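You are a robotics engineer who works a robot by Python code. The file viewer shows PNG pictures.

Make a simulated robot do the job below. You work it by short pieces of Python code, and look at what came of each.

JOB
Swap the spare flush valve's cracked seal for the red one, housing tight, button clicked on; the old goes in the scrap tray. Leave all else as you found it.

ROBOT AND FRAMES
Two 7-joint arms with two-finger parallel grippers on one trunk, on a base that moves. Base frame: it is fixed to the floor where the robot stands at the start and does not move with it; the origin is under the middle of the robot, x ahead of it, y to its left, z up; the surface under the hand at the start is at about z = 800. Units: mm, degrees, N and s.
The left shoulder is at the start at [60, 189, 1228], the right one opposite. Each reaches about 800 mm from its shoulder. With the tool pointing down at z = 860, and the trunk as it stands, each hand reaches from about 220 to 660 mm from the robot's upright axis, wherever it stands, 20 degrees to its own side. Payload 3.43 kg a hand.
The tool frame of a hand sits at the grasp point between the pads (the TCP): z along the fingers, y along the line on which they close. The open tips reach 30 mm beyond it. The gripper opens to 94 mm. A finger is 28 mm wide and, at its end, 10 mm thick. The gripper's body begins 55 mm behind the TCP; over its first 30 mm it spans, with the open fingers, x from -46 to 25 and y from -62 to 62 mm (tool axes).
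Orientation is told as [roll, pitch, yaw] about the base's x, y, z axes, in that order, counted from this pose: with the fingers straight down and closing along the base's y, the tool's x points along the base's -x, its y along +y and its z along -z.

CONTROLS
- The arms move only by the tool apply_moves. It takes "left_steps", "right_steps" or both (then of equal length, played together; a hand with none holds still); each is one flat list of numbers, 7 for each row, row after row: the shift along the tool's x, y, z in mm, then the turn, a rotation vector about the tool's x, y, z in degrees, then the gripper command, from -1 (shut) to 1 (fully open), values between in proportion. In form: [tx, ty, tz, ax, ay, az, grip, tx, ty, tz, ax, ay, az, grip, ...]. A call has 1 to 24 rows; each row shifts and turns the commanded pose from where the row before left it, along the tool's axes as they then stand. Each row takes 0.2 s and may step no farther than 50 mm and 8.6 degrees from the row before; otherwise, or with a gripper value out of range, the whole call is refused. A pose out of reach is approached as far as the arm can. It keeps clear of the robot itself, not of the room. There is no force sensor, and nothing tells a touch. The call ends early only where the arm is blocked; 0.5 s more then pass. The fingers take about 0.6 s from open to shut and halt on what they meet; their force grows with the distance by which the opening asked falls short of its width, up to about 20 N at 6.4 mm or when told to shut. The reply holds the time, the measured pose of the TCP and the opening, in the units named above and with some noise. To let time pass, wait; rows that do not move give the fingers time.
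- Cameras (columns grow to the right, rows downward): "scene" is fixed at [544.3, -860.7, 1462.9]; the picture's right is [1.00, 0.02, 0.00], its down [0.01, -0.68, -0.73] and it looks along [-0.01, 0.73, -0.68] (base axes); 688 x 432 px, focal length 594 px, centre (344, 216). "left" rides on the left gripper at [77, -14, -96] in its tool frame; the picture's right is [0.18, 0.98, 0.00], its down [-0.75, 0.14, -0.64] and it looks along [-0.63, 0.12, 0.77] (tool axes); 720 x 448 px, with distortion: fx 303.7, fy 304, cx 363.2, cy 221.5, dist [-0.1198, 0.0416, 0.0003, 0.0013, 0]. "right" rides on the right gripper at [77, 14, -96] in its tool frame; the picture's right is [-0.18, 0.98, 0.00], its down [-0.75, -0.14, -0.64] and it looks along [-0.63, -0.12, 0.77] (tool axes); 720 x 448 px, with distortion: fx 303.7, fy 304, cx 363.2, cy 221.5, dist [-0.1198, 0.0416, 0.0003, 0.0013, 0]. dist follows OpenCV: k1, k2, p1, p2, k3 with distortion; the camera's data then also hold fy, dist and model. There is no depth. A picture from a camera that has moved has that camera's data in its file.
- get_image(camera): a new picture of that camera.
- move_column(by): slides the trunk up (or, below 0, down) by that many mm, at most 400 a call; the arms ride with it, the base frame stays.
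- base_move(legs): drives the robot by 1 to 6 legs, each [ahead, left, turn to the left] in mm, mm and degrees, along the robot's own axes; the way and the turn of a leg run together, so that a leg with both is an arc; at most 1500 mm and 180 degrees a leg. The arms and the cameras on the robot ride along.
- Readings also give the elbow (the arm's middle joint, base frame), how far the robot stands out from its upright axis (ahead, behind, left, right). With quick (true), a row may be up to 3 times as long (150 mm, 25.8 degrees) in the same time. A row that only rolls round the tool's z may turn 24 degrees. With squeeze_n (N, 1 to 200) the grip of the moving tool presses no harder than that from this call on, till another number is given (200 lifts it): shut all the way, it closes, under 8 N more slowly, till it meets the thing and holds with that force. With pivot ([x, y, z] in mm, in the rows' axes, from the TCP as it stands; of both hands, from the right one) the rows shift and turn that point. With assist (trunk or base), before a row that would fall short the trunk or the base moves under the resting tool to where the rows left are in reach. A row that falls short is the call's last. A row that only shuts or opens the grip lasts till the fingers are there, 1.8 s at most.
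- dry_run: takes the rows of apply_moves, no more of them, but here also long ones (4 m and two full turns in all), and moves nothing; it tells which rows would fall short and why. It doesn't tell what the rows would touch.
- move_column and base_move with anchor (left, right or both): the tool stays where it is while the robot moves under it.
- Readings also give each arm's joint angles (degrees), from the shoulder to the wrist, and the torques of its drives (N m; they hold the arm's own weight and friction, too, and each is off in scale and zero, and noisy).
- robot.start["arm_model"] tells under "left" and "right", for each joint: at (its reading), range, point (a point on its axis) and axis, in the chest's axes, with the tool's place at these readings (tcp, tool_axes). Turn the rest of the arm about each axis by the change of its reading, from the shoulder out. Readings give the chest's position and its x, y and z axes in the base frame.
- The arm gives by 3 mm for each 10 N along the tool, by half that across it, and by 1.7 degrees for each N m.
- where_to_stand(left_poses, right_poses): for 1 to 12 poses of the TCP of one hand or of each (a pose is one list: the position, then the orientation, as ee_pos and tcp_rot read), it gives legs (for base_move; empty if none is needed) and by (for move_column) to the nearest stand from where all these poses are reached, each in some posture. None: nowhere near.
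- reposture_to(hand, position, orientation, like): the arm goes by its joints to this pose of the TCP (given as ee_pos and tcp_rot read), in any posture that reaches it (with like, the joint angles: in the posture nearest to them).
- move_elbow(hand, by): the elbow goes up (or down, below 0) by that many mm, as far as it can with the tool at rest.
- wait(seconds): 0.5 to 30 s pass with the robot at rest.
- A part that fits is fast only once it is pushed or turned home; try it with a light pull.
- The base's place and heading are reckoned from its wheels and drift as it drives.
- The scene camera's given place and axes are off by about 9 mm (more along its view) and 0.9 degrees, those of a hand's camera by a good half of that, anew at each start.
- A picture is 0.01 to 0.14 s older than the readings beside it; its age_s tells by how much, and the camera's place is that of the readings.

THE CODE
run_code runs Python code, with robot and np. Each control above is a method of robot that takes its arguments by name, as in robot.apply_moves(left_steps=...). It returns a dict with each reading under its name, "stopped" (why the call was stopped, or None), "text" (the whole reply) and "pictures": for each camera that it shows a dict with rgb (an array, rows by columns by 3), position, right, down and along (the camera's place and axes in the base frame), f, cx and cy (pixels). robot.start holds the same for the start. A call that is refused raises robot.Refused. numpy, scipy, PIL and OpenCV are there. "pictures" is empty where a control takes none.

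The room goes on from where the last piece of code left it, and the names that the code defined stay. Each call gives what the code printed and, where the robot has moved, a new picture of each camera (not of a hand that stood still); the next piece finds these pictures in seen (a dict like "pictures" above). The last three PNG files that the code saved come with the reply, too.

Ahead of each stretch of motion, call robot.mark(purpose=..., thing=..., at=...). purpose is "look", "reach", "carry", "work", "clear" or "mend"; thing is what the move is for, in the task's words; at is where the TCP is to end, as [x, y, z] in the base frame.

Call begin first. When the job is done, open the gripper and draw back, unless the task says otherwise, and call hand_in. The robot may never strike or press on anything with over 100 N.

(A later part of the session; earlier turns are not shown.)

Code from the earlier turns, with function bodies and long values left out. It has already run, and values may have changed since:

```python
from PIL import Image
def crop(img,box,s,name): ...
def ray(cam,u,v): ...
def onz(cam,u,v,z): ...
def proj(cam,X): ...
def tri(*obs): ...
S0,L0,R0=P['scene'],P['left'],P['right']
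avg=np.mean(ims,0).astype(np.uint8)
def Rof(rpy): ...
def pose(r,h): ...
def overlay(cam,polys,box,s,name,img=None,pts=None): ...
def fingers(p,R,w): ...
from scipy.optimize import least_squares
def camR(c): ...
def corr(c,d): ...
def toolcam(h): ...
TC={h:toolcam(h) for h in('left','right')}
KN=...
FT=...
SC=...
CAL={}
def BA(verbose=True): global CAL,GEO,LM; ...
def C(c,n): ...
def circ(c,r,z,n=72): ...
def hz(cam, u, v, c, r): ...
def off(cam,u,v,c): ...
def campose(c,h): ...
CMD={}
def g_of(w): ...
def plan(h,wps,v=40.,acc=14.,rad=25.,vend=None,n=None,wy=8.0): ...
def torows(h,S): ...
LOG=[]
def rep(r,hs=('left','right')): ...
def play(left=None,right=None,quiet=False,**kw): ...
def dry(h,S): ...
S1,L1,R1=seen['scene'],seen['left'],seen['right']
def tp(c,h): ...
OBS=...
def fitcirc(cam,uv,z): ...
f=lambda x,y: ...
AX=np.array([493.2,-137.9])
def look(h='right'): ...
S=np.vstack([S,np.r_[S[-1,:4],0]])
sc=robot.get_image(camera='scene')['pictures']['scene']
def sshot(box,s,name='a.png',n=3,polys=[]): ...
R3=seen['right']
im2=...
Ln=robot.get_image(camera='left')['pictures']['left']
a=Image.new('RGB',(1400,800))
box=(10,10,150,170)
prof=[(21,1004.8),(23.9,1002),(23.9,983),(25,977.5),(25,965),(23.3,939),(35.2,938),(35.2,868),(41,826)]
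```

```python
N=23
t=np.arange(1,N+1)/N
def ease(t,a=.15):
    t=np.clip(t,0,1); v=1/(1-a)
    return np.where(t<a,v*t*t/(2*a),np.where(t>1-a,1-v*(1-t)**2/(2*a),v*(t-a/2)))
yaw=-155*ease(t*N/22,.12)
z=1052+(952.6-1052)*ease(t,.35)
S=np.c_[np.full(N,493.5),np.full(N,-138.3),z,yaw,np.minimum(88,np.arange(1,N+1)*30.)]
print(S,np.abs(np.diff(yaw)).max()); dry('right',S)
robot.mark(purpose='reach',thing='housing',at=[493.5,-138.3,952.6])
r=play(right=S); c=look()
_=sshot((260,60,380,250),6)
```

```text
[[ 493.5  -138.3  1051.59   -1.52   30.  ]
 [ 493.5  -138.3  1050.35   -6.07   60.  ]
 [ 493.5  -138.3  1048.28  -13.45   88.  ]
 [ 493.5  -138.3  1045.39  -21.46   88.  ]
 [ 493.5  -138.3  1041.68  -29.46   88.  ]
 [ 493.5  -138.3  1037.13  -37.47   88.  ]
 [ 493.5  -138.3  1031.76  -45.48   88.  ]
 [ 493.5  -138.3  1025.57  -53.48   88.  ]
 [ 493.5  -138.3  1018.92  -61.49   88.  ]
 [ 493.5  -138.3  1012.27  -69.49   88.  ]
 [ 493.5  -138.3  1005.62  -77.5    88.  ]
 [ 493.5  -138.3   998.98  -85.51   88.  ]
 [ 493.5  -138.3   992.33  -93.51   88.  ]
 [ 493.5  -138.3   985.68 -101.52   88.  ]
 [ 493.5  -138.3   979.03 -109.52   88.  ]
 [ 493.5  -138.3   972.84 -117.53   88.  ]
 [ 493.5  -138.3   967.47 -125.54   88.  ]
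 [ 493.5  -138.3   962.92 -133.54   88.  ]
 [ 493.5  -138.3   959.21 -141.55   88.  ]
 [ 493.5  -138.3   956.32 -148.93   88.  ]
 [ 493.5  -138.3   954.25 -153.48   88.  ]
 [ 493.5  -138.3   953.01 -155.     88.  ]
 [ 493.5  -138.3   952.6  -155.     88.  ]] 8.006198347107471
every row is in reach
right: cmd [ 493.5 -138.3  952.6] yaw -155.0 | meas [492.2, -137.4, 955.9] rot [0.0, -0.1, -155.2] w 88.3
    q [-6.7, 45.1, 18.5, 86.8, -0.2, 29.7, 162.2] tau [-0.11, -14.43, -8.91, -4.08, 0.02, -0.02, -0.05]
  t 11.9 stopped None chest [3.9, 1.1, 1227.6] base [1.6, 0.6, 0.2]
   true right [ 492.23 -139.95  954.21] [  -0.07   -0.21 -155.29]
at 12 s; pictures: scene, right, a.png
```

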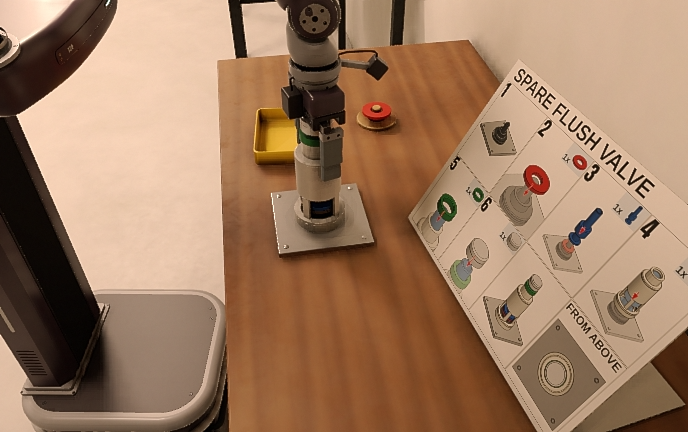

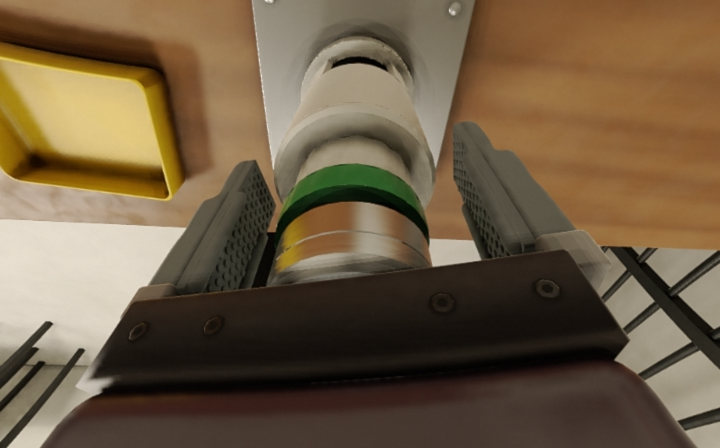

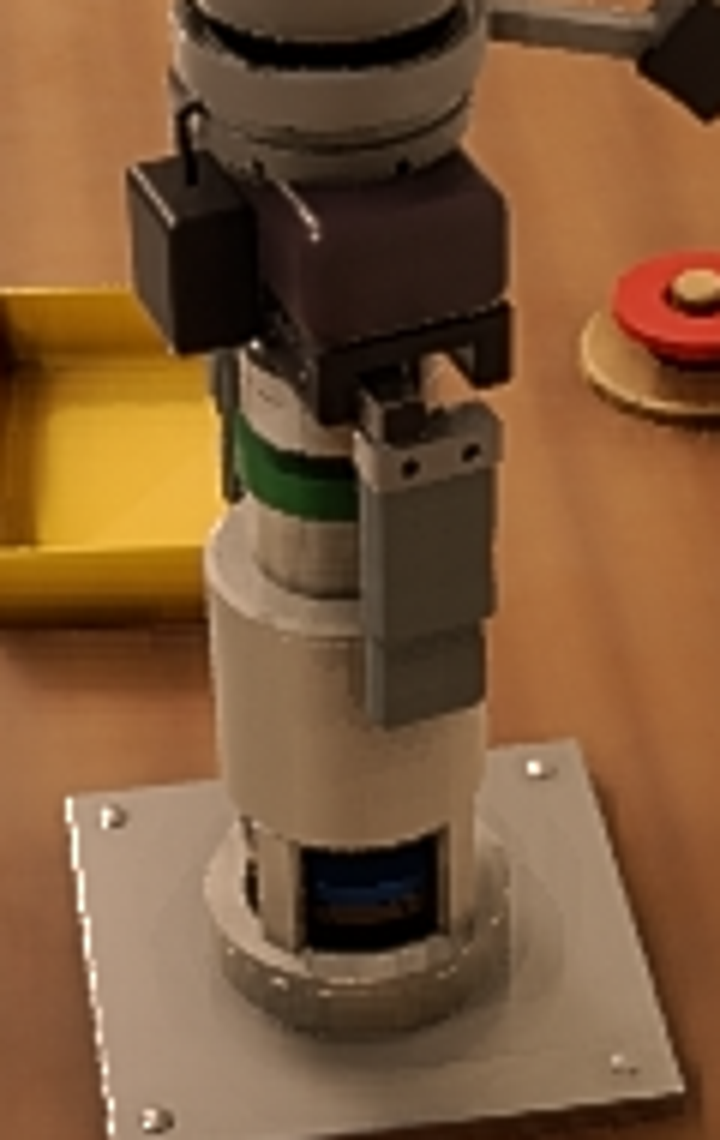

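```python
R4=seen['right']
prof=[(23.9,1002),(23.9,983),(25,977.5),(25,965),(23.3,939),(35.2,938),(35.2,868),(41,826)]
overlay(C(R4,'right'),[circ(AX,r_,z) for r_,z in prof],(230,0,490,290),4.5,'a.png',pts=np.array(list(LM.values())))
for l in LOG: print(l['right_ee_pos'],l['right_tcp_rot'])
```

```text
[490.2, -137.7, 1064.5] [-0.2, -0.3, -0.3]
[492.5, -136.7, 1017.1] [-0.1, 0.1, -0.2]
[492.2, -137.3, 1053.8] [-0.1, 0.1, -0.2]
[492.2, -137.4, 955.9] [0.0, -0.1, -155.2]
at 12 s; pictures: a.png
```

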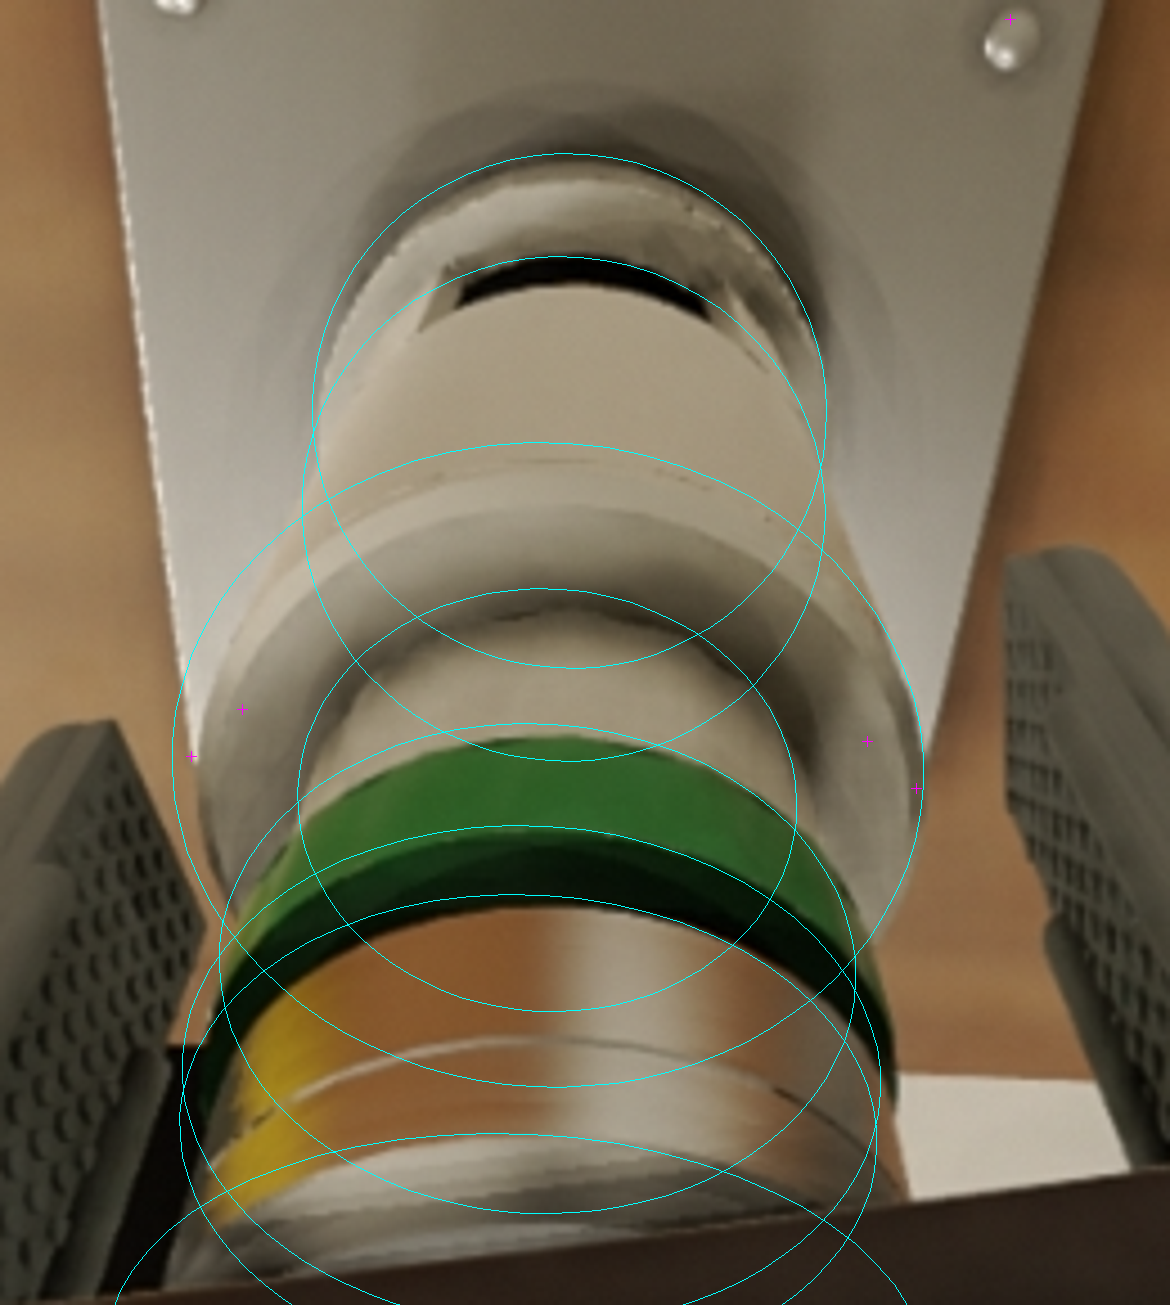

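```python
OBS+=[('D','right',R4,230+1012/4.5,42/4.5,.8),
      ('C','right',R3,250+144/5,137/5,.7),('B','right',R3,250+915/5,487/5,.7),('cC','right',R3,250+60/5,107/5,.6),('cB','right',R3,250+982/5,524/5,.6)]
CO=[] # (circle, camname, cam, u, v)
def addc(n,cn,c,o,s,pts): 
    for x,y in pts: CO.append((n,cn,c,o[0]+x/s,o[1]+y/s))
addc('ringb','right',R4,(230,0),4.5,[(550,736),(400,767),(700,760),(305,822),(800,818)])
addc('ringt','right',R4,(230,0),4.5,[(540,834),(380,865),(700,860),(260,945),(830,940)])
addc('bodyb','right',R4,(230,0),4.5,[(575,282),(480,298),(690,308)])
addc('chamf','right',R4,(230,0),4.5,[(560,505),(350,570),(750,555)])
addc('bodyt','right',R4,(230,0),4.5,[(560,461),(400,491),(700,485),(197,790),(924,790)])
addc('bodyt','right',R1,(250,0),5,[(302,480),(792,490),(545,255),(370,322),(720,322)])
addc('chamf','right',R1,(250,0),5,[(545,275),(420,310),(680,320),(775,490)])
addc('bodyb','right',R1,(250,0),5,[(545,179),(590,183),(500,186)])
addc('ringb','right',R1,(250,0),5,[(545,378),(450,402),(640,405)])
addc('ringt','right',R1,(250,0),5,[(540,404),(420,443),(660,442)])
addc('ringb','left',L0,(0,0),3,[(110,390),(220,420),(310,488),(353,570)])
addc('ringt','left',L0,(0,0),3,[(60,428),(190,470),(280,540),(316,620)])
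addc('bodyb','left',L0,(0,0),3,[(475,206),(520,228),(570,275),(600,330)])
addc('bodyt','left',L0,(0,0),3,[(110,360),(420,594),(484,500)])
addc('bodyb','left',L1,(0,0),3,[(70,112),(170,174),(230,245),(260,315)])
addc('bodyb','scene',S0,(270,95),8,[(390,854),(330,846),(500,828)])
addc('ringb','scene',S0,(270,95),8,[(375,415)])
CI={'ringb':(25,965),'ringt':(25,977.5),'bodyb':(35,868),'bodyt':(35,938),'chamf':(33,940)}
def BA2():
    global CAL,LM,GEO,CI,AXF,PN
    names=sorted({o[0] for o in OBS}); cn_=list(CI)
    ims=[];[ims.append(id(o[2])) for o in OBS+CO if o[1]!='scene' and id(o[2]) not in ims]
    x0=np.r_[CAL['scene'],CAL['left'],CAL['right'],GEO,AX,AX,np.ravel([CI[k] for k in cn_]),np.zeros(3*len(ims)),np.ravel([LM[n] if n in LM else tri(*[(o[2],o[3],o[4]) for o in OBS if o[0]==n])[0] for n in names])]
    i1=29+2*len(cn_);i2=i1+3*len(ims)
    def f(x):
        D={'scene':x[:6],'left':x[6:12],'right':x[12:18]}; g=x[18:25]; ax=x[25:27]; axr=x[27:29]; ci=dict(zip(cn_,x[29:i1].reshape(-1,2))); pn=dict(zip(ims,x[i1:i2].reshape(-1,3))); X=dict(zip(names,x[i2:].reshape(-1,3)))
        r=[D['scene']/[6,6,9,.6,.6,.6],D['left']/[3,3,4,.5,.5,.5],D['right']/[3,3,4,.5,.5,.5],(g[:3]-[13.5,47,30])/[1,.5,.7],x[i1:i2]/.5,(axr-ax)/.7]
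        cache={}
        def cam(c,cn):
            if id(c) not in cache:
                k=corr(c,D[cn]); k['position']=k['position']+pn.get(id(c),0); cache[id(c)]=k
            return cache[id(c)]
        for n,cn,c,u,v,s in OBS: r.append((proj(cam(c,cn),X[n])[0]-[u,v])/s)
        for n,cn,c,u,v in CO:
            k=cam(c,cn); a=axr if n.startswith('ring') else ax; rr,z=ci[n]
            q=onz(k,u,v,z); t=np.arctan2(q[1]-a[1],q[0]-a[0])+np.array([-.05,0,.05])
            p=proj(k,np.c_[a[0]+rr*np.cos(t),a[1]+rr*np.sin(t),[z]*3]); tt=p[2]-p[0]; tt/=np.linalg.norm(tt)
            e=p[1]-[u,v]; r.append([(e[0]*tt[1]-e[1]*tt[0])/.6])
        r.append([(ci['bodyb'][0]-ci['bodyt'][0])/.1,(ci['ringb'][0]-ci['ringt'][0])/.1])
        for p,u,v in KN: r.append((proj(cam(S0,'scene'),p)[0]-[u,v])/0.8)
        for h in TC:
            c=corr(TC[h],D[h])
            for (a,b),u,v in FT[h]: r.append((proj(c,[a*g[0],b*g[1],g[2]])[0]-[u,v])/0.7)
            for y,(u,v) in zip([-g[5],-g[4],g[4],g[5]],SC[h]): r.append((proj(c,[g[3],y,g[6]])[0]-[u,v])/0.5)
        r.append(np.array([X[k][2]-X['A'][2] for k in 'BCD'])/0.3)
        r.append((X['A']+X['D']-X['B']-X['C'])[:2]/0.3)
        r.append((np.mean([X[k] for k in 'ABCD'],0)[:2]-ax)/.4)
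        r.append(np.array([X[k][2]-X['cA'][2] for k in ('cB','cC','cD')])/0.5)
        return np.concatenate(r)
    s=least_squares(f,x0,loss='soft_l1',f_scale=2.,max_nfev=15)
    x=s.x; CAL={'scene':x[:6],'left':x[6:12],'right':x[12:18]}; GEO=x[18:25]; AXF=x[25:27]; CI=dict(zip(cn_,x[29:i1].reshape(-1,2))); PN=dict(zip(ims,x[i1:i2].reshape(-1,3))); LM=dict(zip(names,x[i2:].reshape(-1,3)))
    print(CAL,GEO,'rms',np.sqrt(np.mean(s.fun**2)),'\naxis',AXF,'ring',x[27:29],CI,'\n',list(PN.values()))
    for n in names: print(n,LM[n])
BA2()
for c in (R1,R3,R4): print(campose(c,'right')[0]+PN[id(c)])
```

```text
{'scene': array([-3.89,  2.37, -2.42,  0.82,  0.33,  0.29]), 'left': array([-1.12,  1.69, -1.1 , -0.18,  0.16, -0.14]), 'right': array([ 4.19,  3.43,  5.84, -0.01, -0.09,  0.1 ])} [ 13.95  48.03  30.22  24.86  21.7   39.54 -63.97] rms 0.6620100258450206 
axis [ 492.36 -138.4 ] ring [ 492.27 -138.63] {'ringb': array([ 25.87, 964.95]), 'ringt': array([ 25.82, 977.31]), 'bodyb': array([ 35.3 , 870.24]), 'bodyt': array([ 35.38, 937.  ]), 'chamf': array([ 32.78, 940.13])} 
 [array([ 0.33, -0.05,  0.27]), array([-0.1 ,  0.1 , -0.87]), array([-0.37, -0.47,  0.12]), array([-0.05,  0.1 , -0.24]), array([0.37, 1.11, 0.37]), array([-0.22, -0.69,  0.09])]
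A [419.5  -88.43 808.59]
B [541.12 -65.93 808.59]
C [ 442.19 -210.4   808.65]
D [ 563.86 -187.97  808.56]
cA [406.08 -78.74 808.03]
cB [552.24 -51.51 808.04]
cC [ 433.44 -224.76  807.85]
cD [ 580.07 -197.71  808.18]
peg [593.82 163.93 828.45]
tr1 [471.83  19.17 830.39]
tr2 [369.07   8.84 831.91]
[ 491.06 -138.21 1063.25]
[ 493.76 -137.91 1053.06]
[ 492.6  -138.84  954.57]
at 12 s; pictures: none, as the robot has not moved
```

```python
AX=np.array([492.4,-138.4]); HX=np.array([493.4,-138.2])
robot.mark(purpose='work',thing='housing',at=[HX[0],HX[1],952])
S=[[*HX,951.2,-155,78],[*HX,951.2,-155,0]]
ys=-155+np.cumsum([3,6,8,8,8,8,6,3])
S+=[[*HX,951.2+0.5*(y+155)/50,y,0] for y in ys]
r=play(right=S); c=look()
_=sshot((260,60,380,250),6)
Ln=robot.get_image(camera='left')['pictures']['left']; crop(Ln['rgb'],(0,0,200,180),5,'b.png')
```

```text
right: cmd [ 493.4 -138.2  951.7] yaw -105.0 | meas [492.6, -138.1, 956.0] rot [0.3, 0.3, -105.4] w 68.3
    q [-6.7, 44.5, 19.3, 86.9, 0.0, 29.0, 112.1] tau [-0.17, -13.25, -8.35, -3.81, 0.02, -0.05, -0.05]
  t 14.4 stopped None chest [3.5, 1.2, 1227.6] base [1.6, 0.6, 0.2]
   true right [ 492.87 -139.44  954.86] [   0.27    0.13 -105.36]
at 14 s; pictures: scene, right, a.png, b.png
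```

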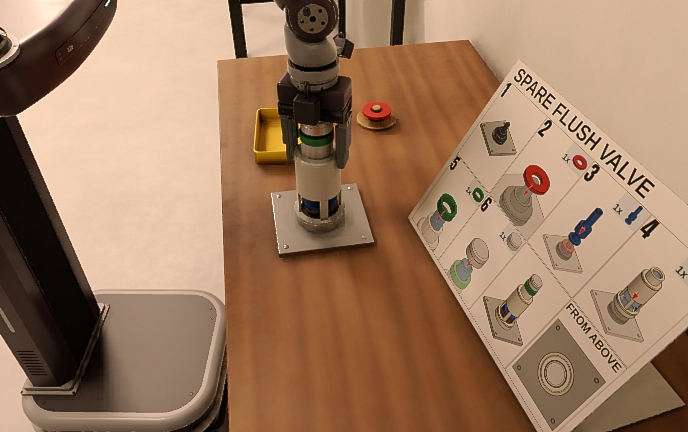

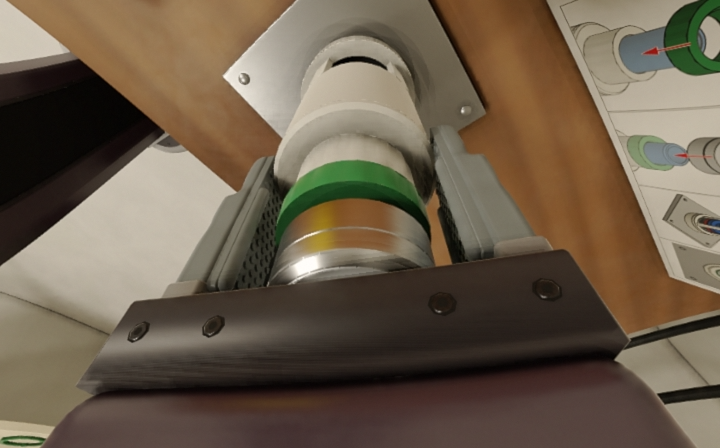

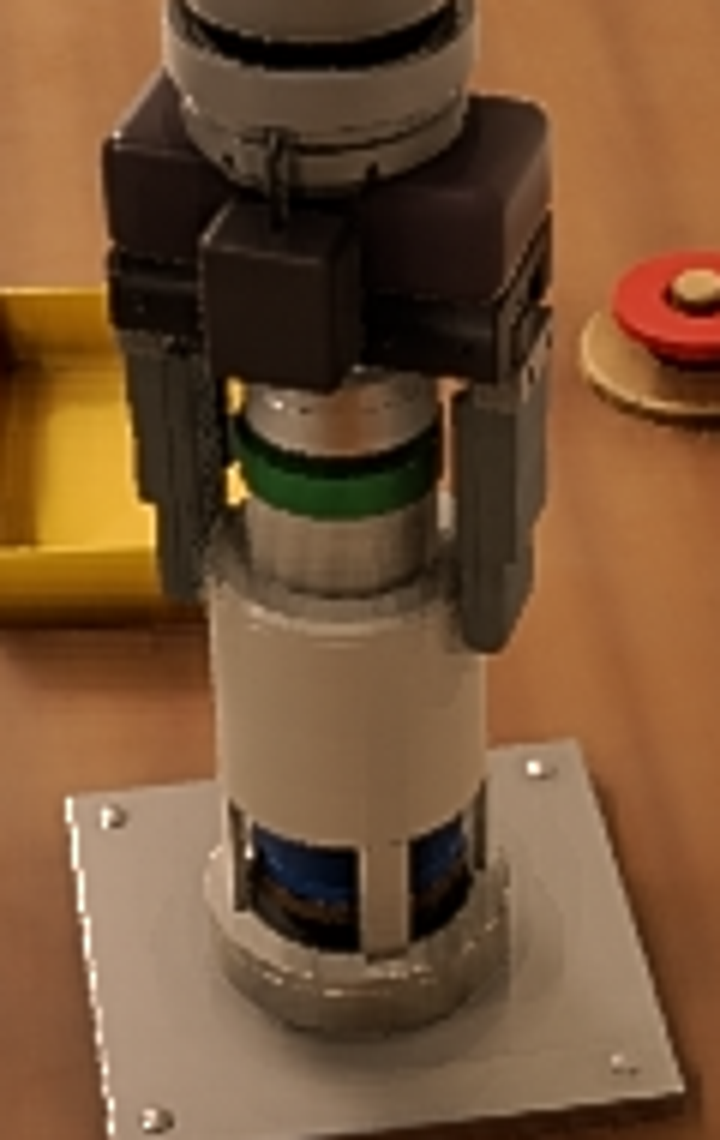

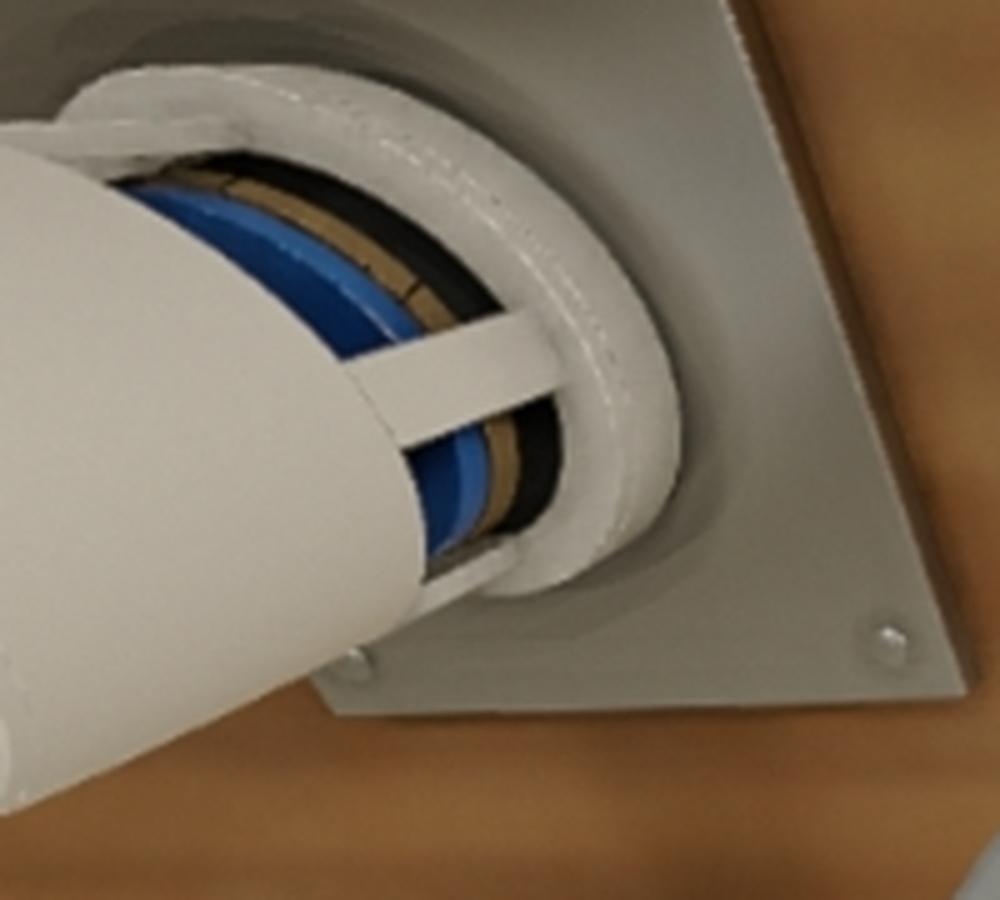

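```python
def turn(y0,y1,z0,z1,xy,step=8.3,w=0):
    n=int(np.ceil(abs(y1-y0)/step))+2
    t=ease(np.arange(1,n+1)/n,2/n)
    return np.c_[np.full(n,xy[0]),np.full(n,xy[1]),z0+(z1-z0)*t,y0+(y1-y0)*t,np.full(n,w)]
S=turn(-105,70,951.7,956.5,HX); print(len(S),np.abs(np.diff(S[:,3])).max())
r=play(right=S); c=look()
_=sshot((260,60,380,250),6)
Ln=robot.get_image(camera='left')['pictures']['left']; crop(Ln['rgb'],(0,0,200,180),5,'b.png')
```

```text
24 7.954545454545482
right: cmd [ 493.4 -138.2  956.5] yaw 70.0 | meas [490.9, -138.1, 956.9] rot [0.2, -0.1, 70.0] w 68.3
    q [-6.7, 43.4, 20.8, 85.9, 0.3, 29.8, -63.4] tau [0.04, -16.65, -10.74, -4.8, 0.01, 0.31, 0.01]
  t 19.5 stopped None chest [4.0, -0.1, 1227.7] base [1.6, 0.6, 0.2]
   true right [ 491.54 -137.07  956.26] [ 0.23 -0.08 69.83]
at 19 s; pictures: scene, right, a.png, b.png
```

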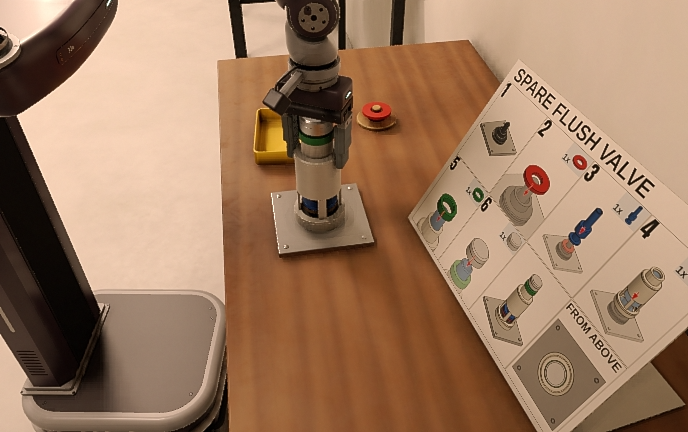

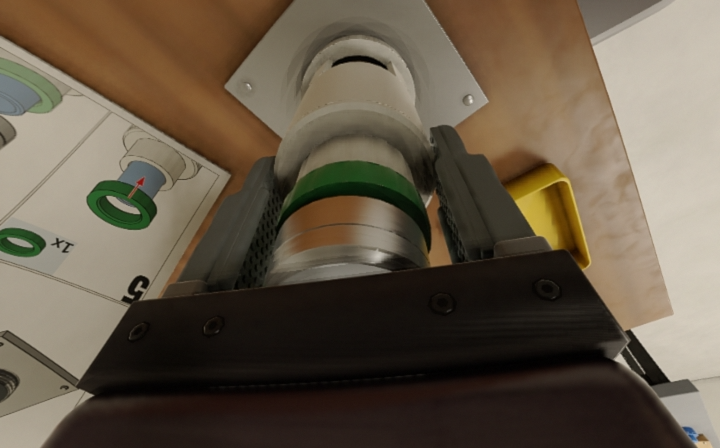

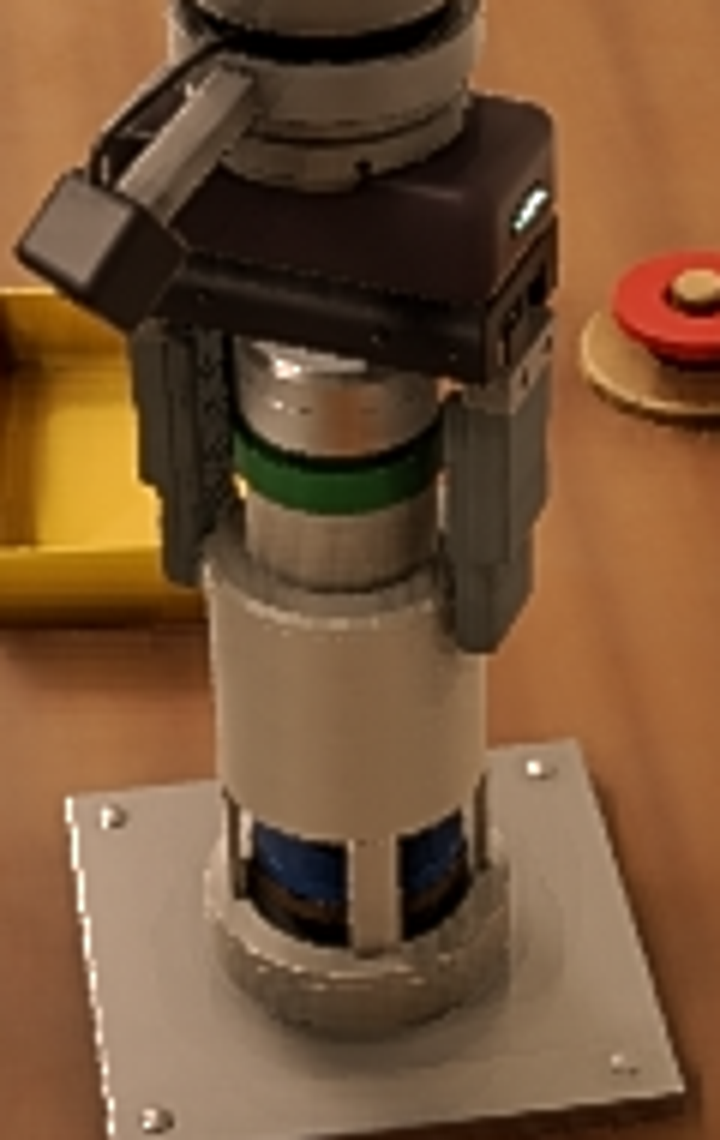

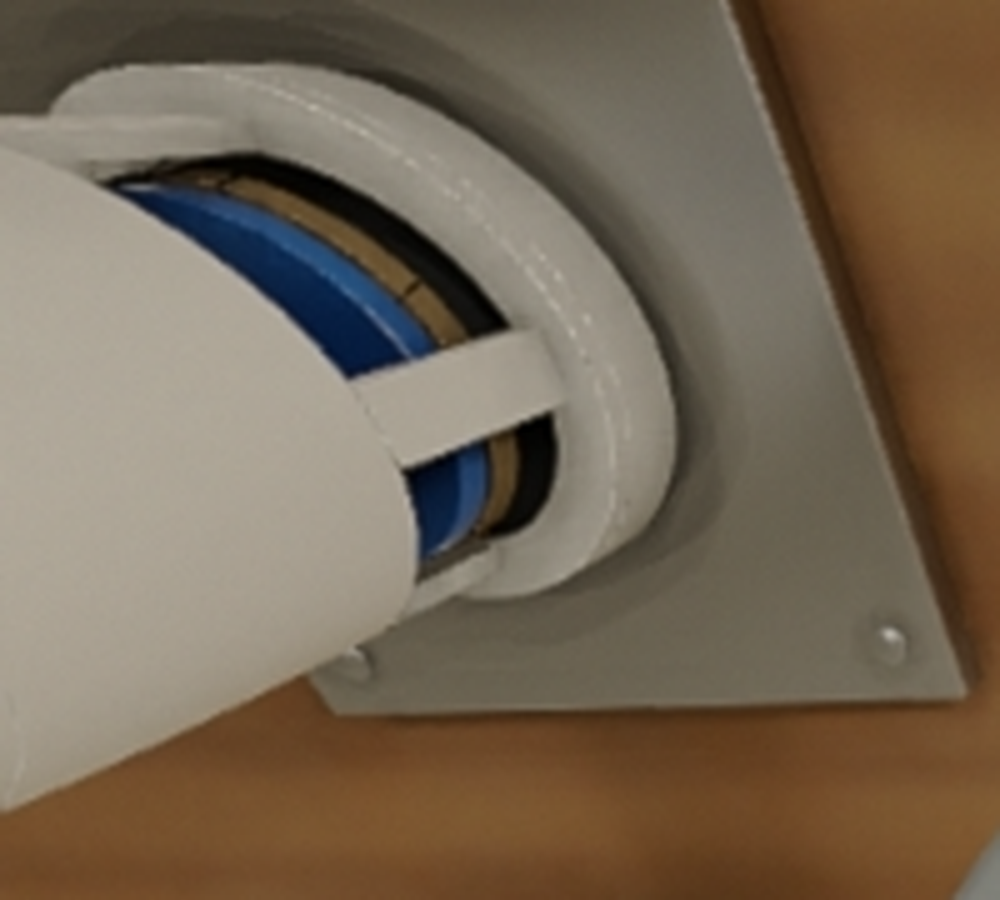

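```python
S=turn(70,172,956.5,958.0,HX); dry('right',S)
r=play(right=S); c=look()
_=sshot((260,60,380,250),6)
Ln=robot.get_image(camera='left')['pictures']['left']; crop(Ln['rgb'],(0,0,200,180),5,'b.png')
```

```text
every row is in reach
right: cmd [ 493.4 -138.2  958. ] yaw 172.0 | meas [491.7, -138.7, 957.5] rot [0.0, 0.0, 171.7] w 68.2
    q [-6.8, 45.0, 18.2, 87.5, -0.1, 29.3, -164.9] tau [0.18, -17.82, -11.25, -5.06, -0.23, -0.1, 0.06]
  t 22.8 stopped None chest [2.6, -1.0, 1229.9] base [1.6, 0.6, 0.2]
   true right [ 491.75 -138.57  956.82] [  0.1   -0.11 171.75]
at 23 s; pictures: scene, right, a.png, b.png
```

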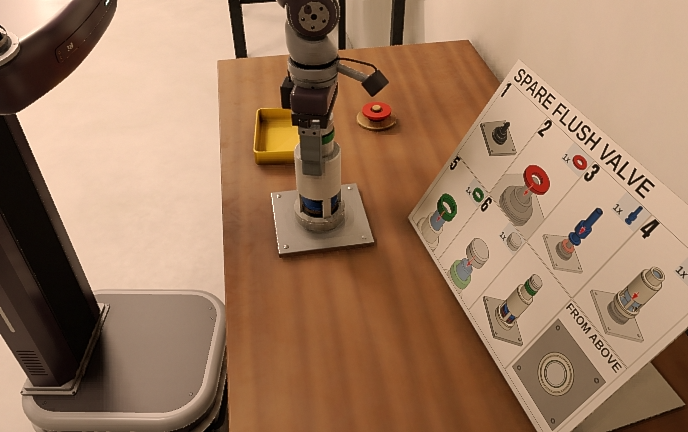

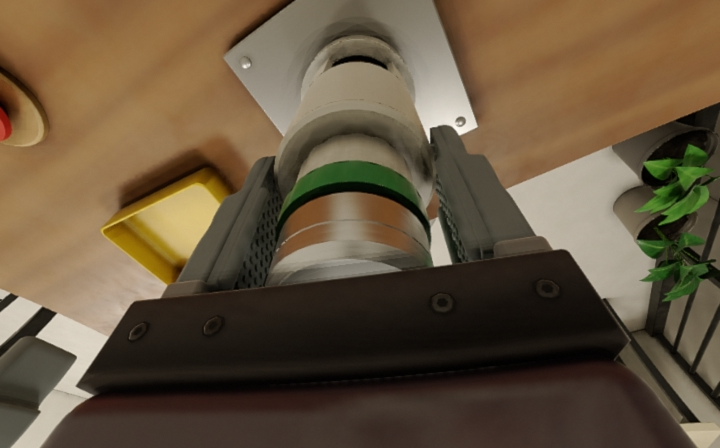

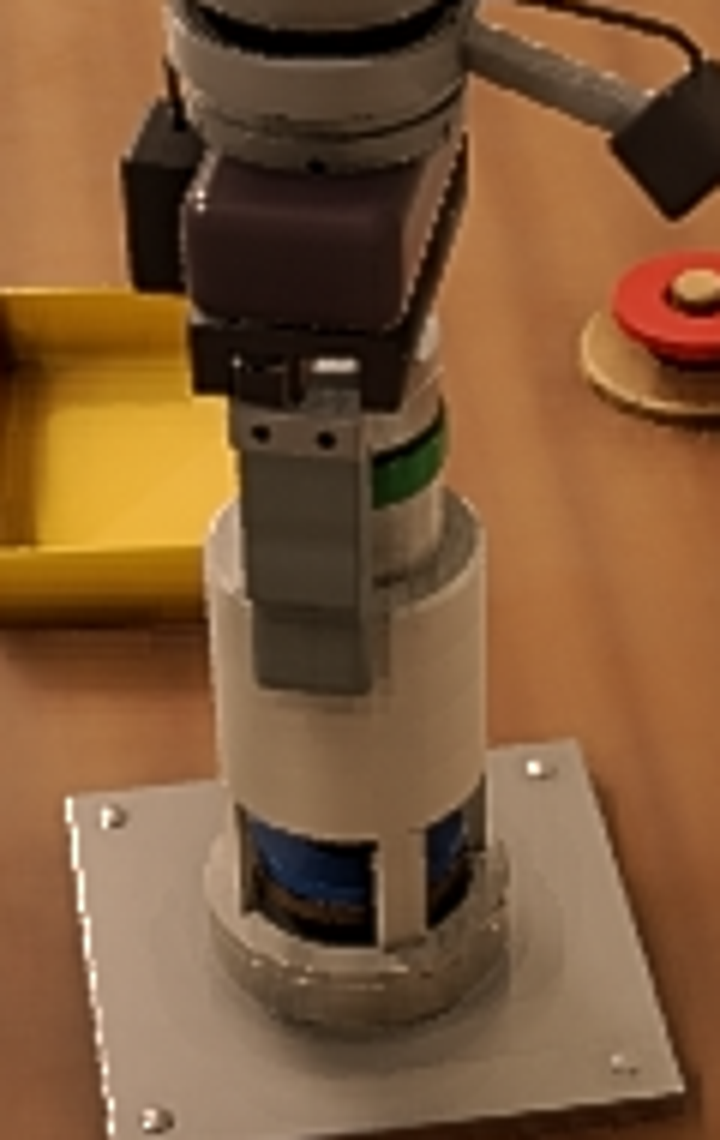

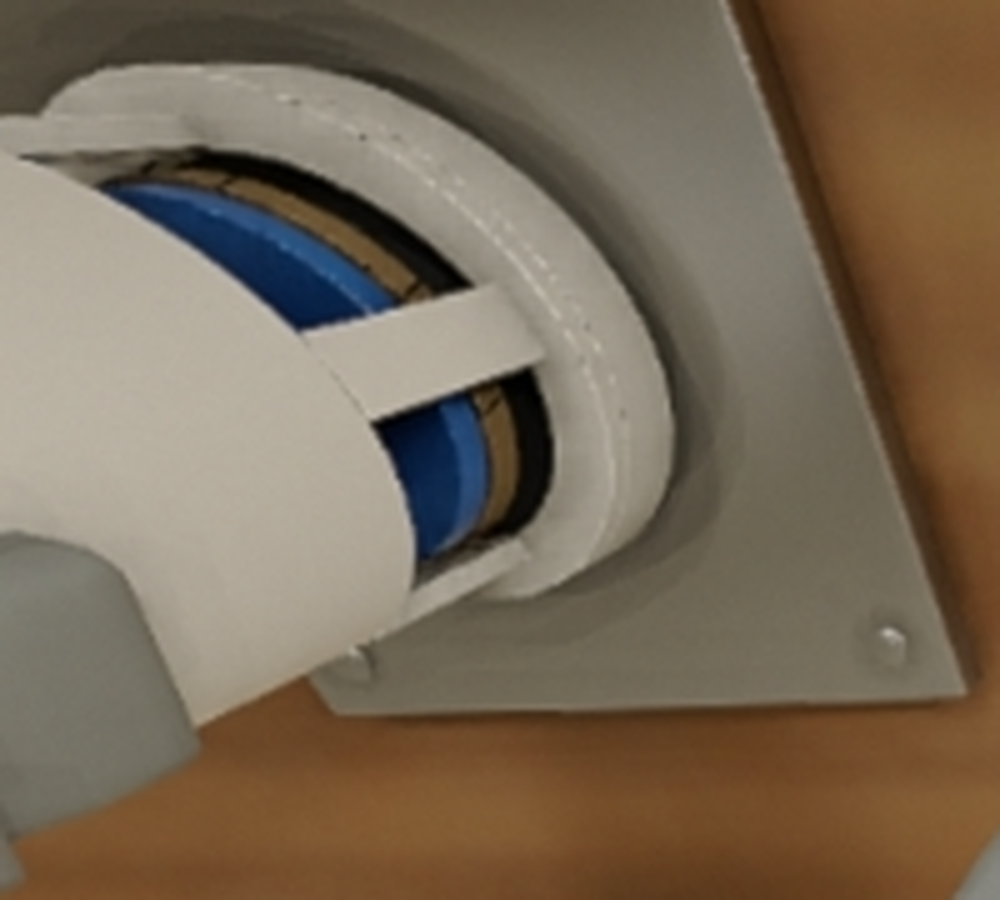

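```python
robot.mark(purpose='work',thing='housing',at=[HX[0],HX[1],956])
HX=np.array([493.6,-138.4])
S=[[*HX,955,172,0],[*HX,955,172,84],[*HX,953,169,84]]
ys=169-np.cumsum([12,20]+[23.4]*11+[20,10])
S+=[[*HX,953,y,84] for y in ys]
y=ys[-1]; print(y)
S+=[[*HX,953,y,0]]
r=play(right=S); c=look()
S=turn(y,y+100,953,956.5,HX)
r=play(right=S); c=look()
_=sshot((260,60,380,250),6)
Ln=robot.get_image(camera='left')['pictures']['left']; crop(Ln['rgb'],(0,0,200,180),5,'b.png')
```

```text
-150.39999999999998
right: cmd [ 493.6 -138.4  953. ] yaw -150.4 | meas [491.8, -137.8, 956.0] rot [0.2, 0.2, -150.9] w 69.0
    q [-6.8, 43.8, 21.6, 85.1, -0.2, 29.2, 157.7] tau [0.47, -14.28, -9.4, -4.23, 0.05, 0.08, -0.03]
  t 27.8 stopped None chest [2.1, -0.7, 1230.0] base [1.6, 0.6, 0.2]
   true right [ 492.21 -138.02  954.29] [   0.1     0.21 -150.75]
right: cmd [ 493.6 -138.4  956.5] yaw -50.4 | meas [491.8, -139.0, 955.9] rot [0.1, 0.1, -50.7] w 69.0
    q [-6.6, 43.2, 22.5, 84.7, 0.4, 29.5, 57.1] tau [0.3, -18.23, -12.11, -5.53, -0.09, 0.1, -0.02]
  t 31.1 stopped None chest [3.0, -0.9, 1229.9] base [1.6, 0.6, 0.2]
   true right [ 493.7  -138.17  955.21] [  0.08   0.28 -50.71]
at 31 s; pictures: scene, right, a.png, b.png
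```

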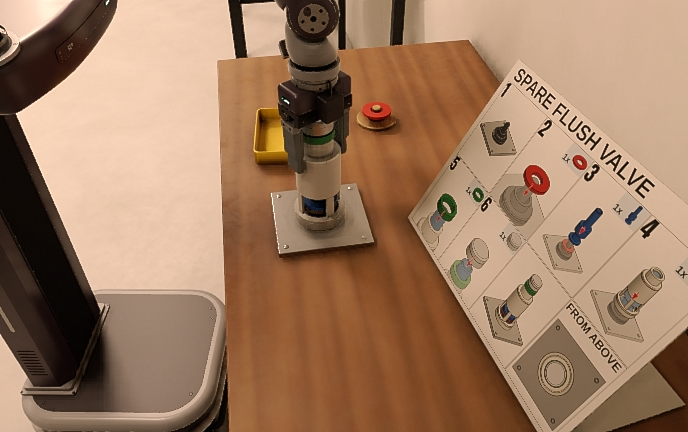

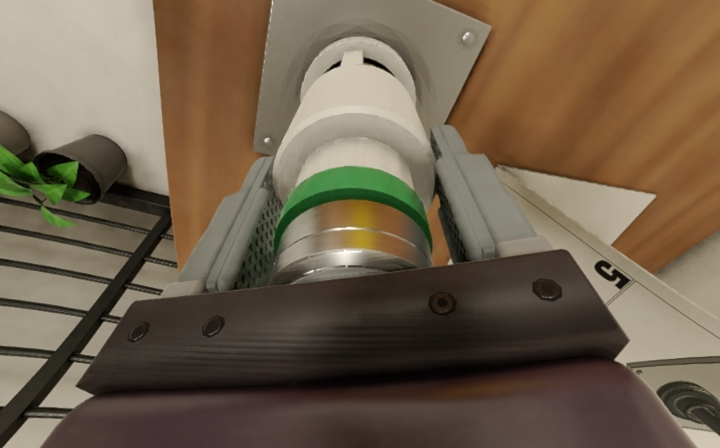

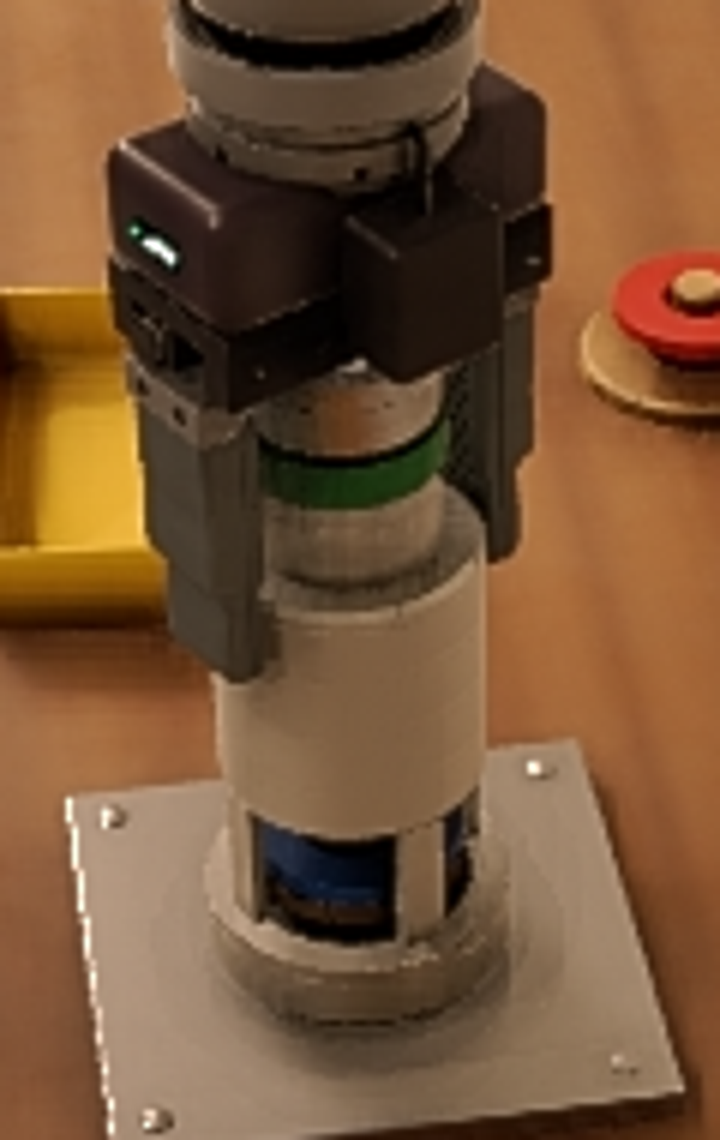

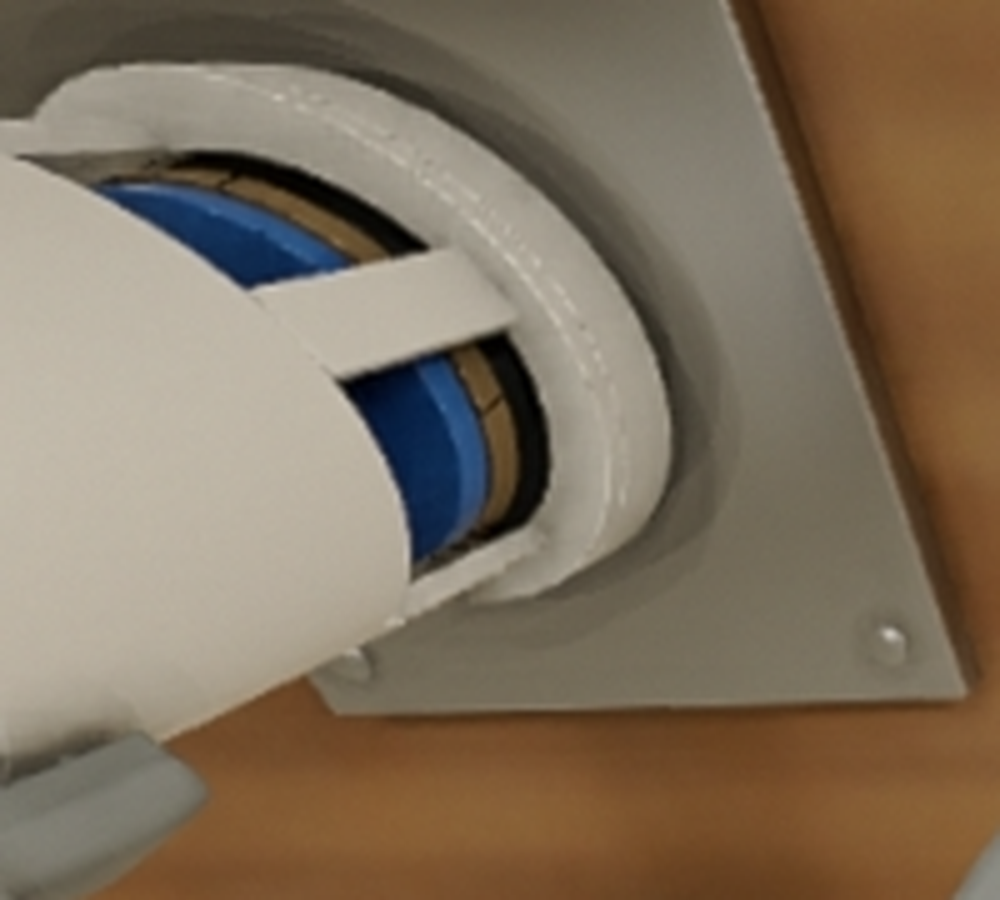

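```python
S=turn(CMD['right']['yaw'],80,956.5,957.2,HX)
r=play(right=S); c=look()
_=sshot((260,60,380,250),6)
Ln=robot.get_image(camera='left')['pictures']['left']; crop(Ln['rgb'],(0,0,200,180),5,'b.png')
```

```text
right: cmd [ 493.6 -138.4  957.2] yaw 80.0 | meas [491.8, -138.5, 957.0] rot [0.2, -0.1, 79.7] w 69.0
    q [-6.6, 42.7, 23.4, 83.8, 0.4, 30.1, -73.4] tau [1.25, -17.56, -11.95, -5.77, -0.36, -0.12, -0.03]
  t 34.9 stopped None chest [2.1, 1.2, 1230.5] base [1.6, 0.6, 0.2]
   true right [ 491.76 -137.81  956.25] [ 0.23 -0.01 79.68]
at 35 s; pictures: scene, right, a.png, b.png
```

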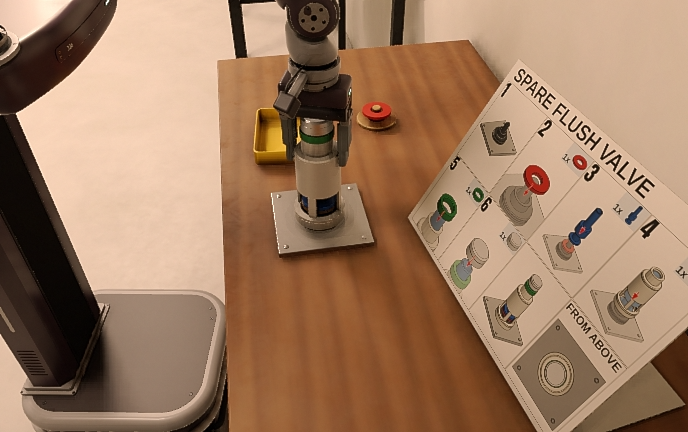

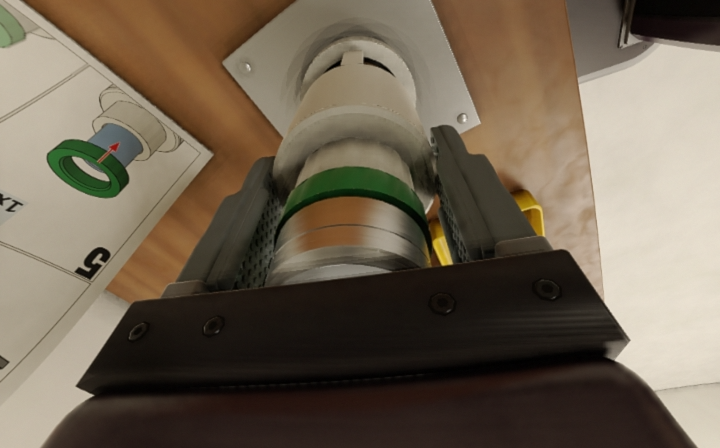

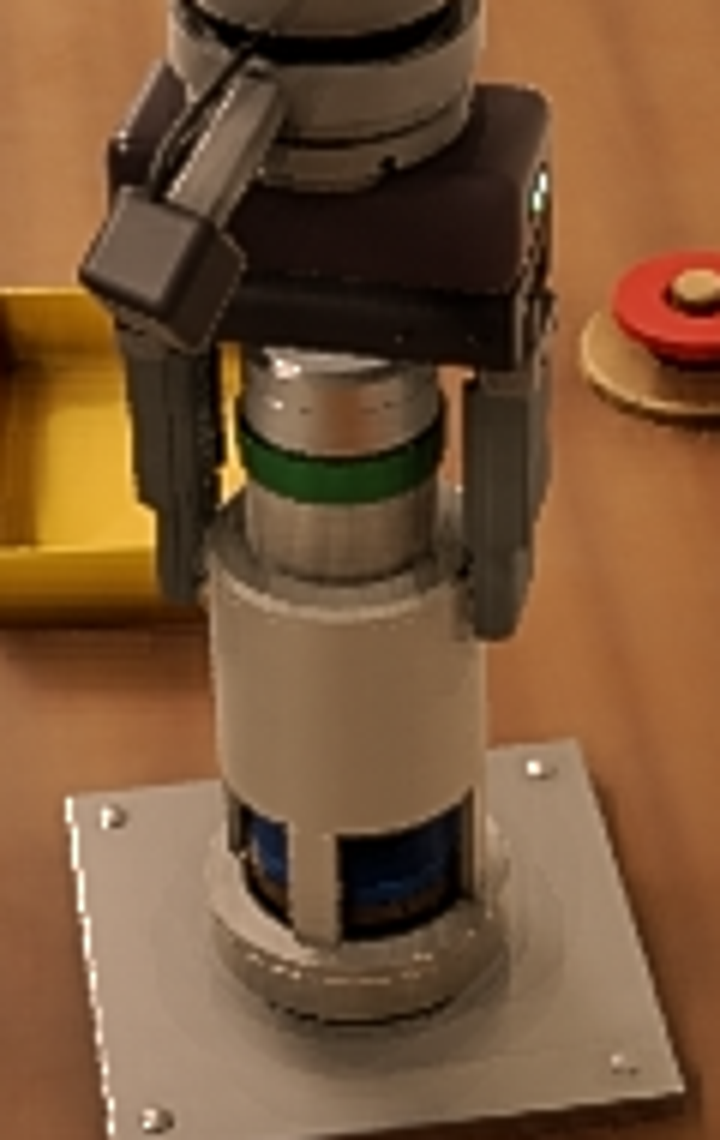

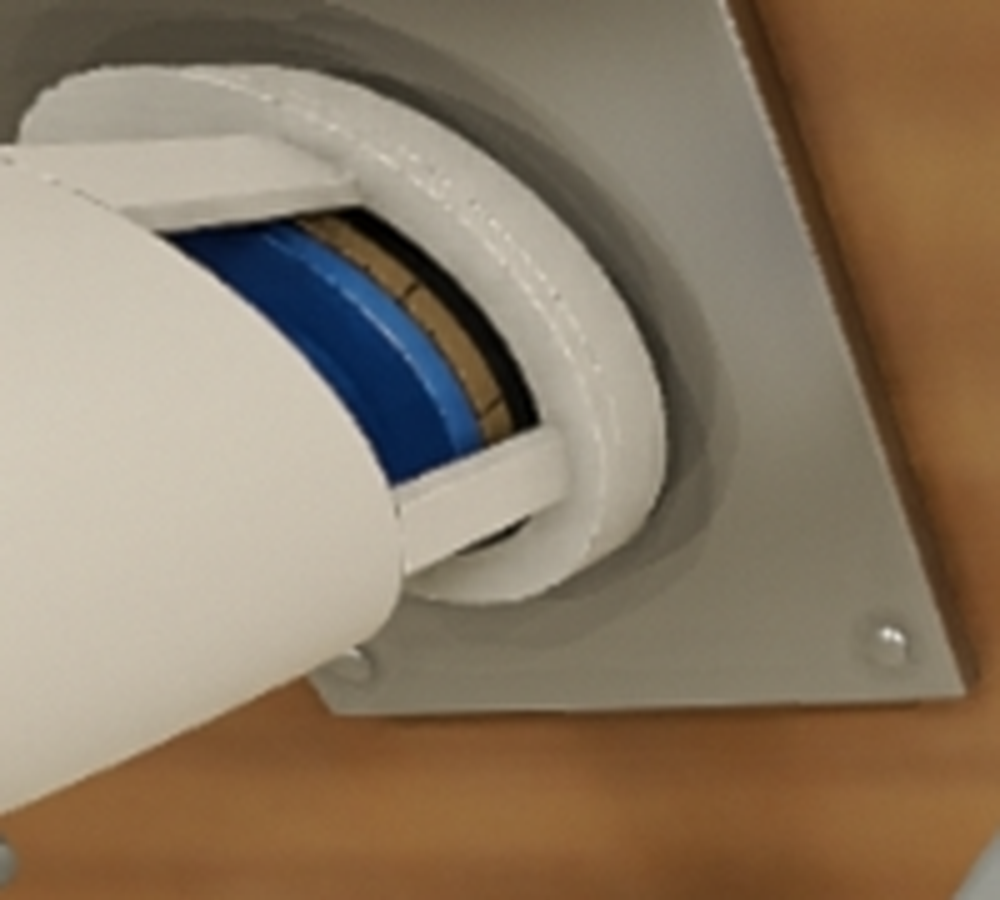

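```python
S=turn(80,173,957.2,958,HX)
r=play(right=S); c=look()
_=sshot((260,60,380,250),6)
Ln=robot.get_image(camera='left')['pictures']['left']; crop(Ln['rgb'],(0,0,200,180),5,'b.png')
```

```text
right: cmd [ 493.6 -138.4  958. ] yaw 173.0 | meas [490.7, -138.8, 957.7] rot [0.2, 0.0, 172.8] w 69.0
    q [-6.8, 42.1, 24.1, 83.6, -0.2, 30.1, -165.8] tau [0.09, -18.26, -12.62, -6.11, -0.15, -0.07, -0.02]
  t 37.9 stopped None chest [3.6, 0.9, 1229.4] base [1.6, 0.6, 0.2]
   true right [ 490.9  -138.83  957.49] [  0.03  -0.07 172.8 ]
at 38 s; pictures: scene, right, a.png, b.png
```

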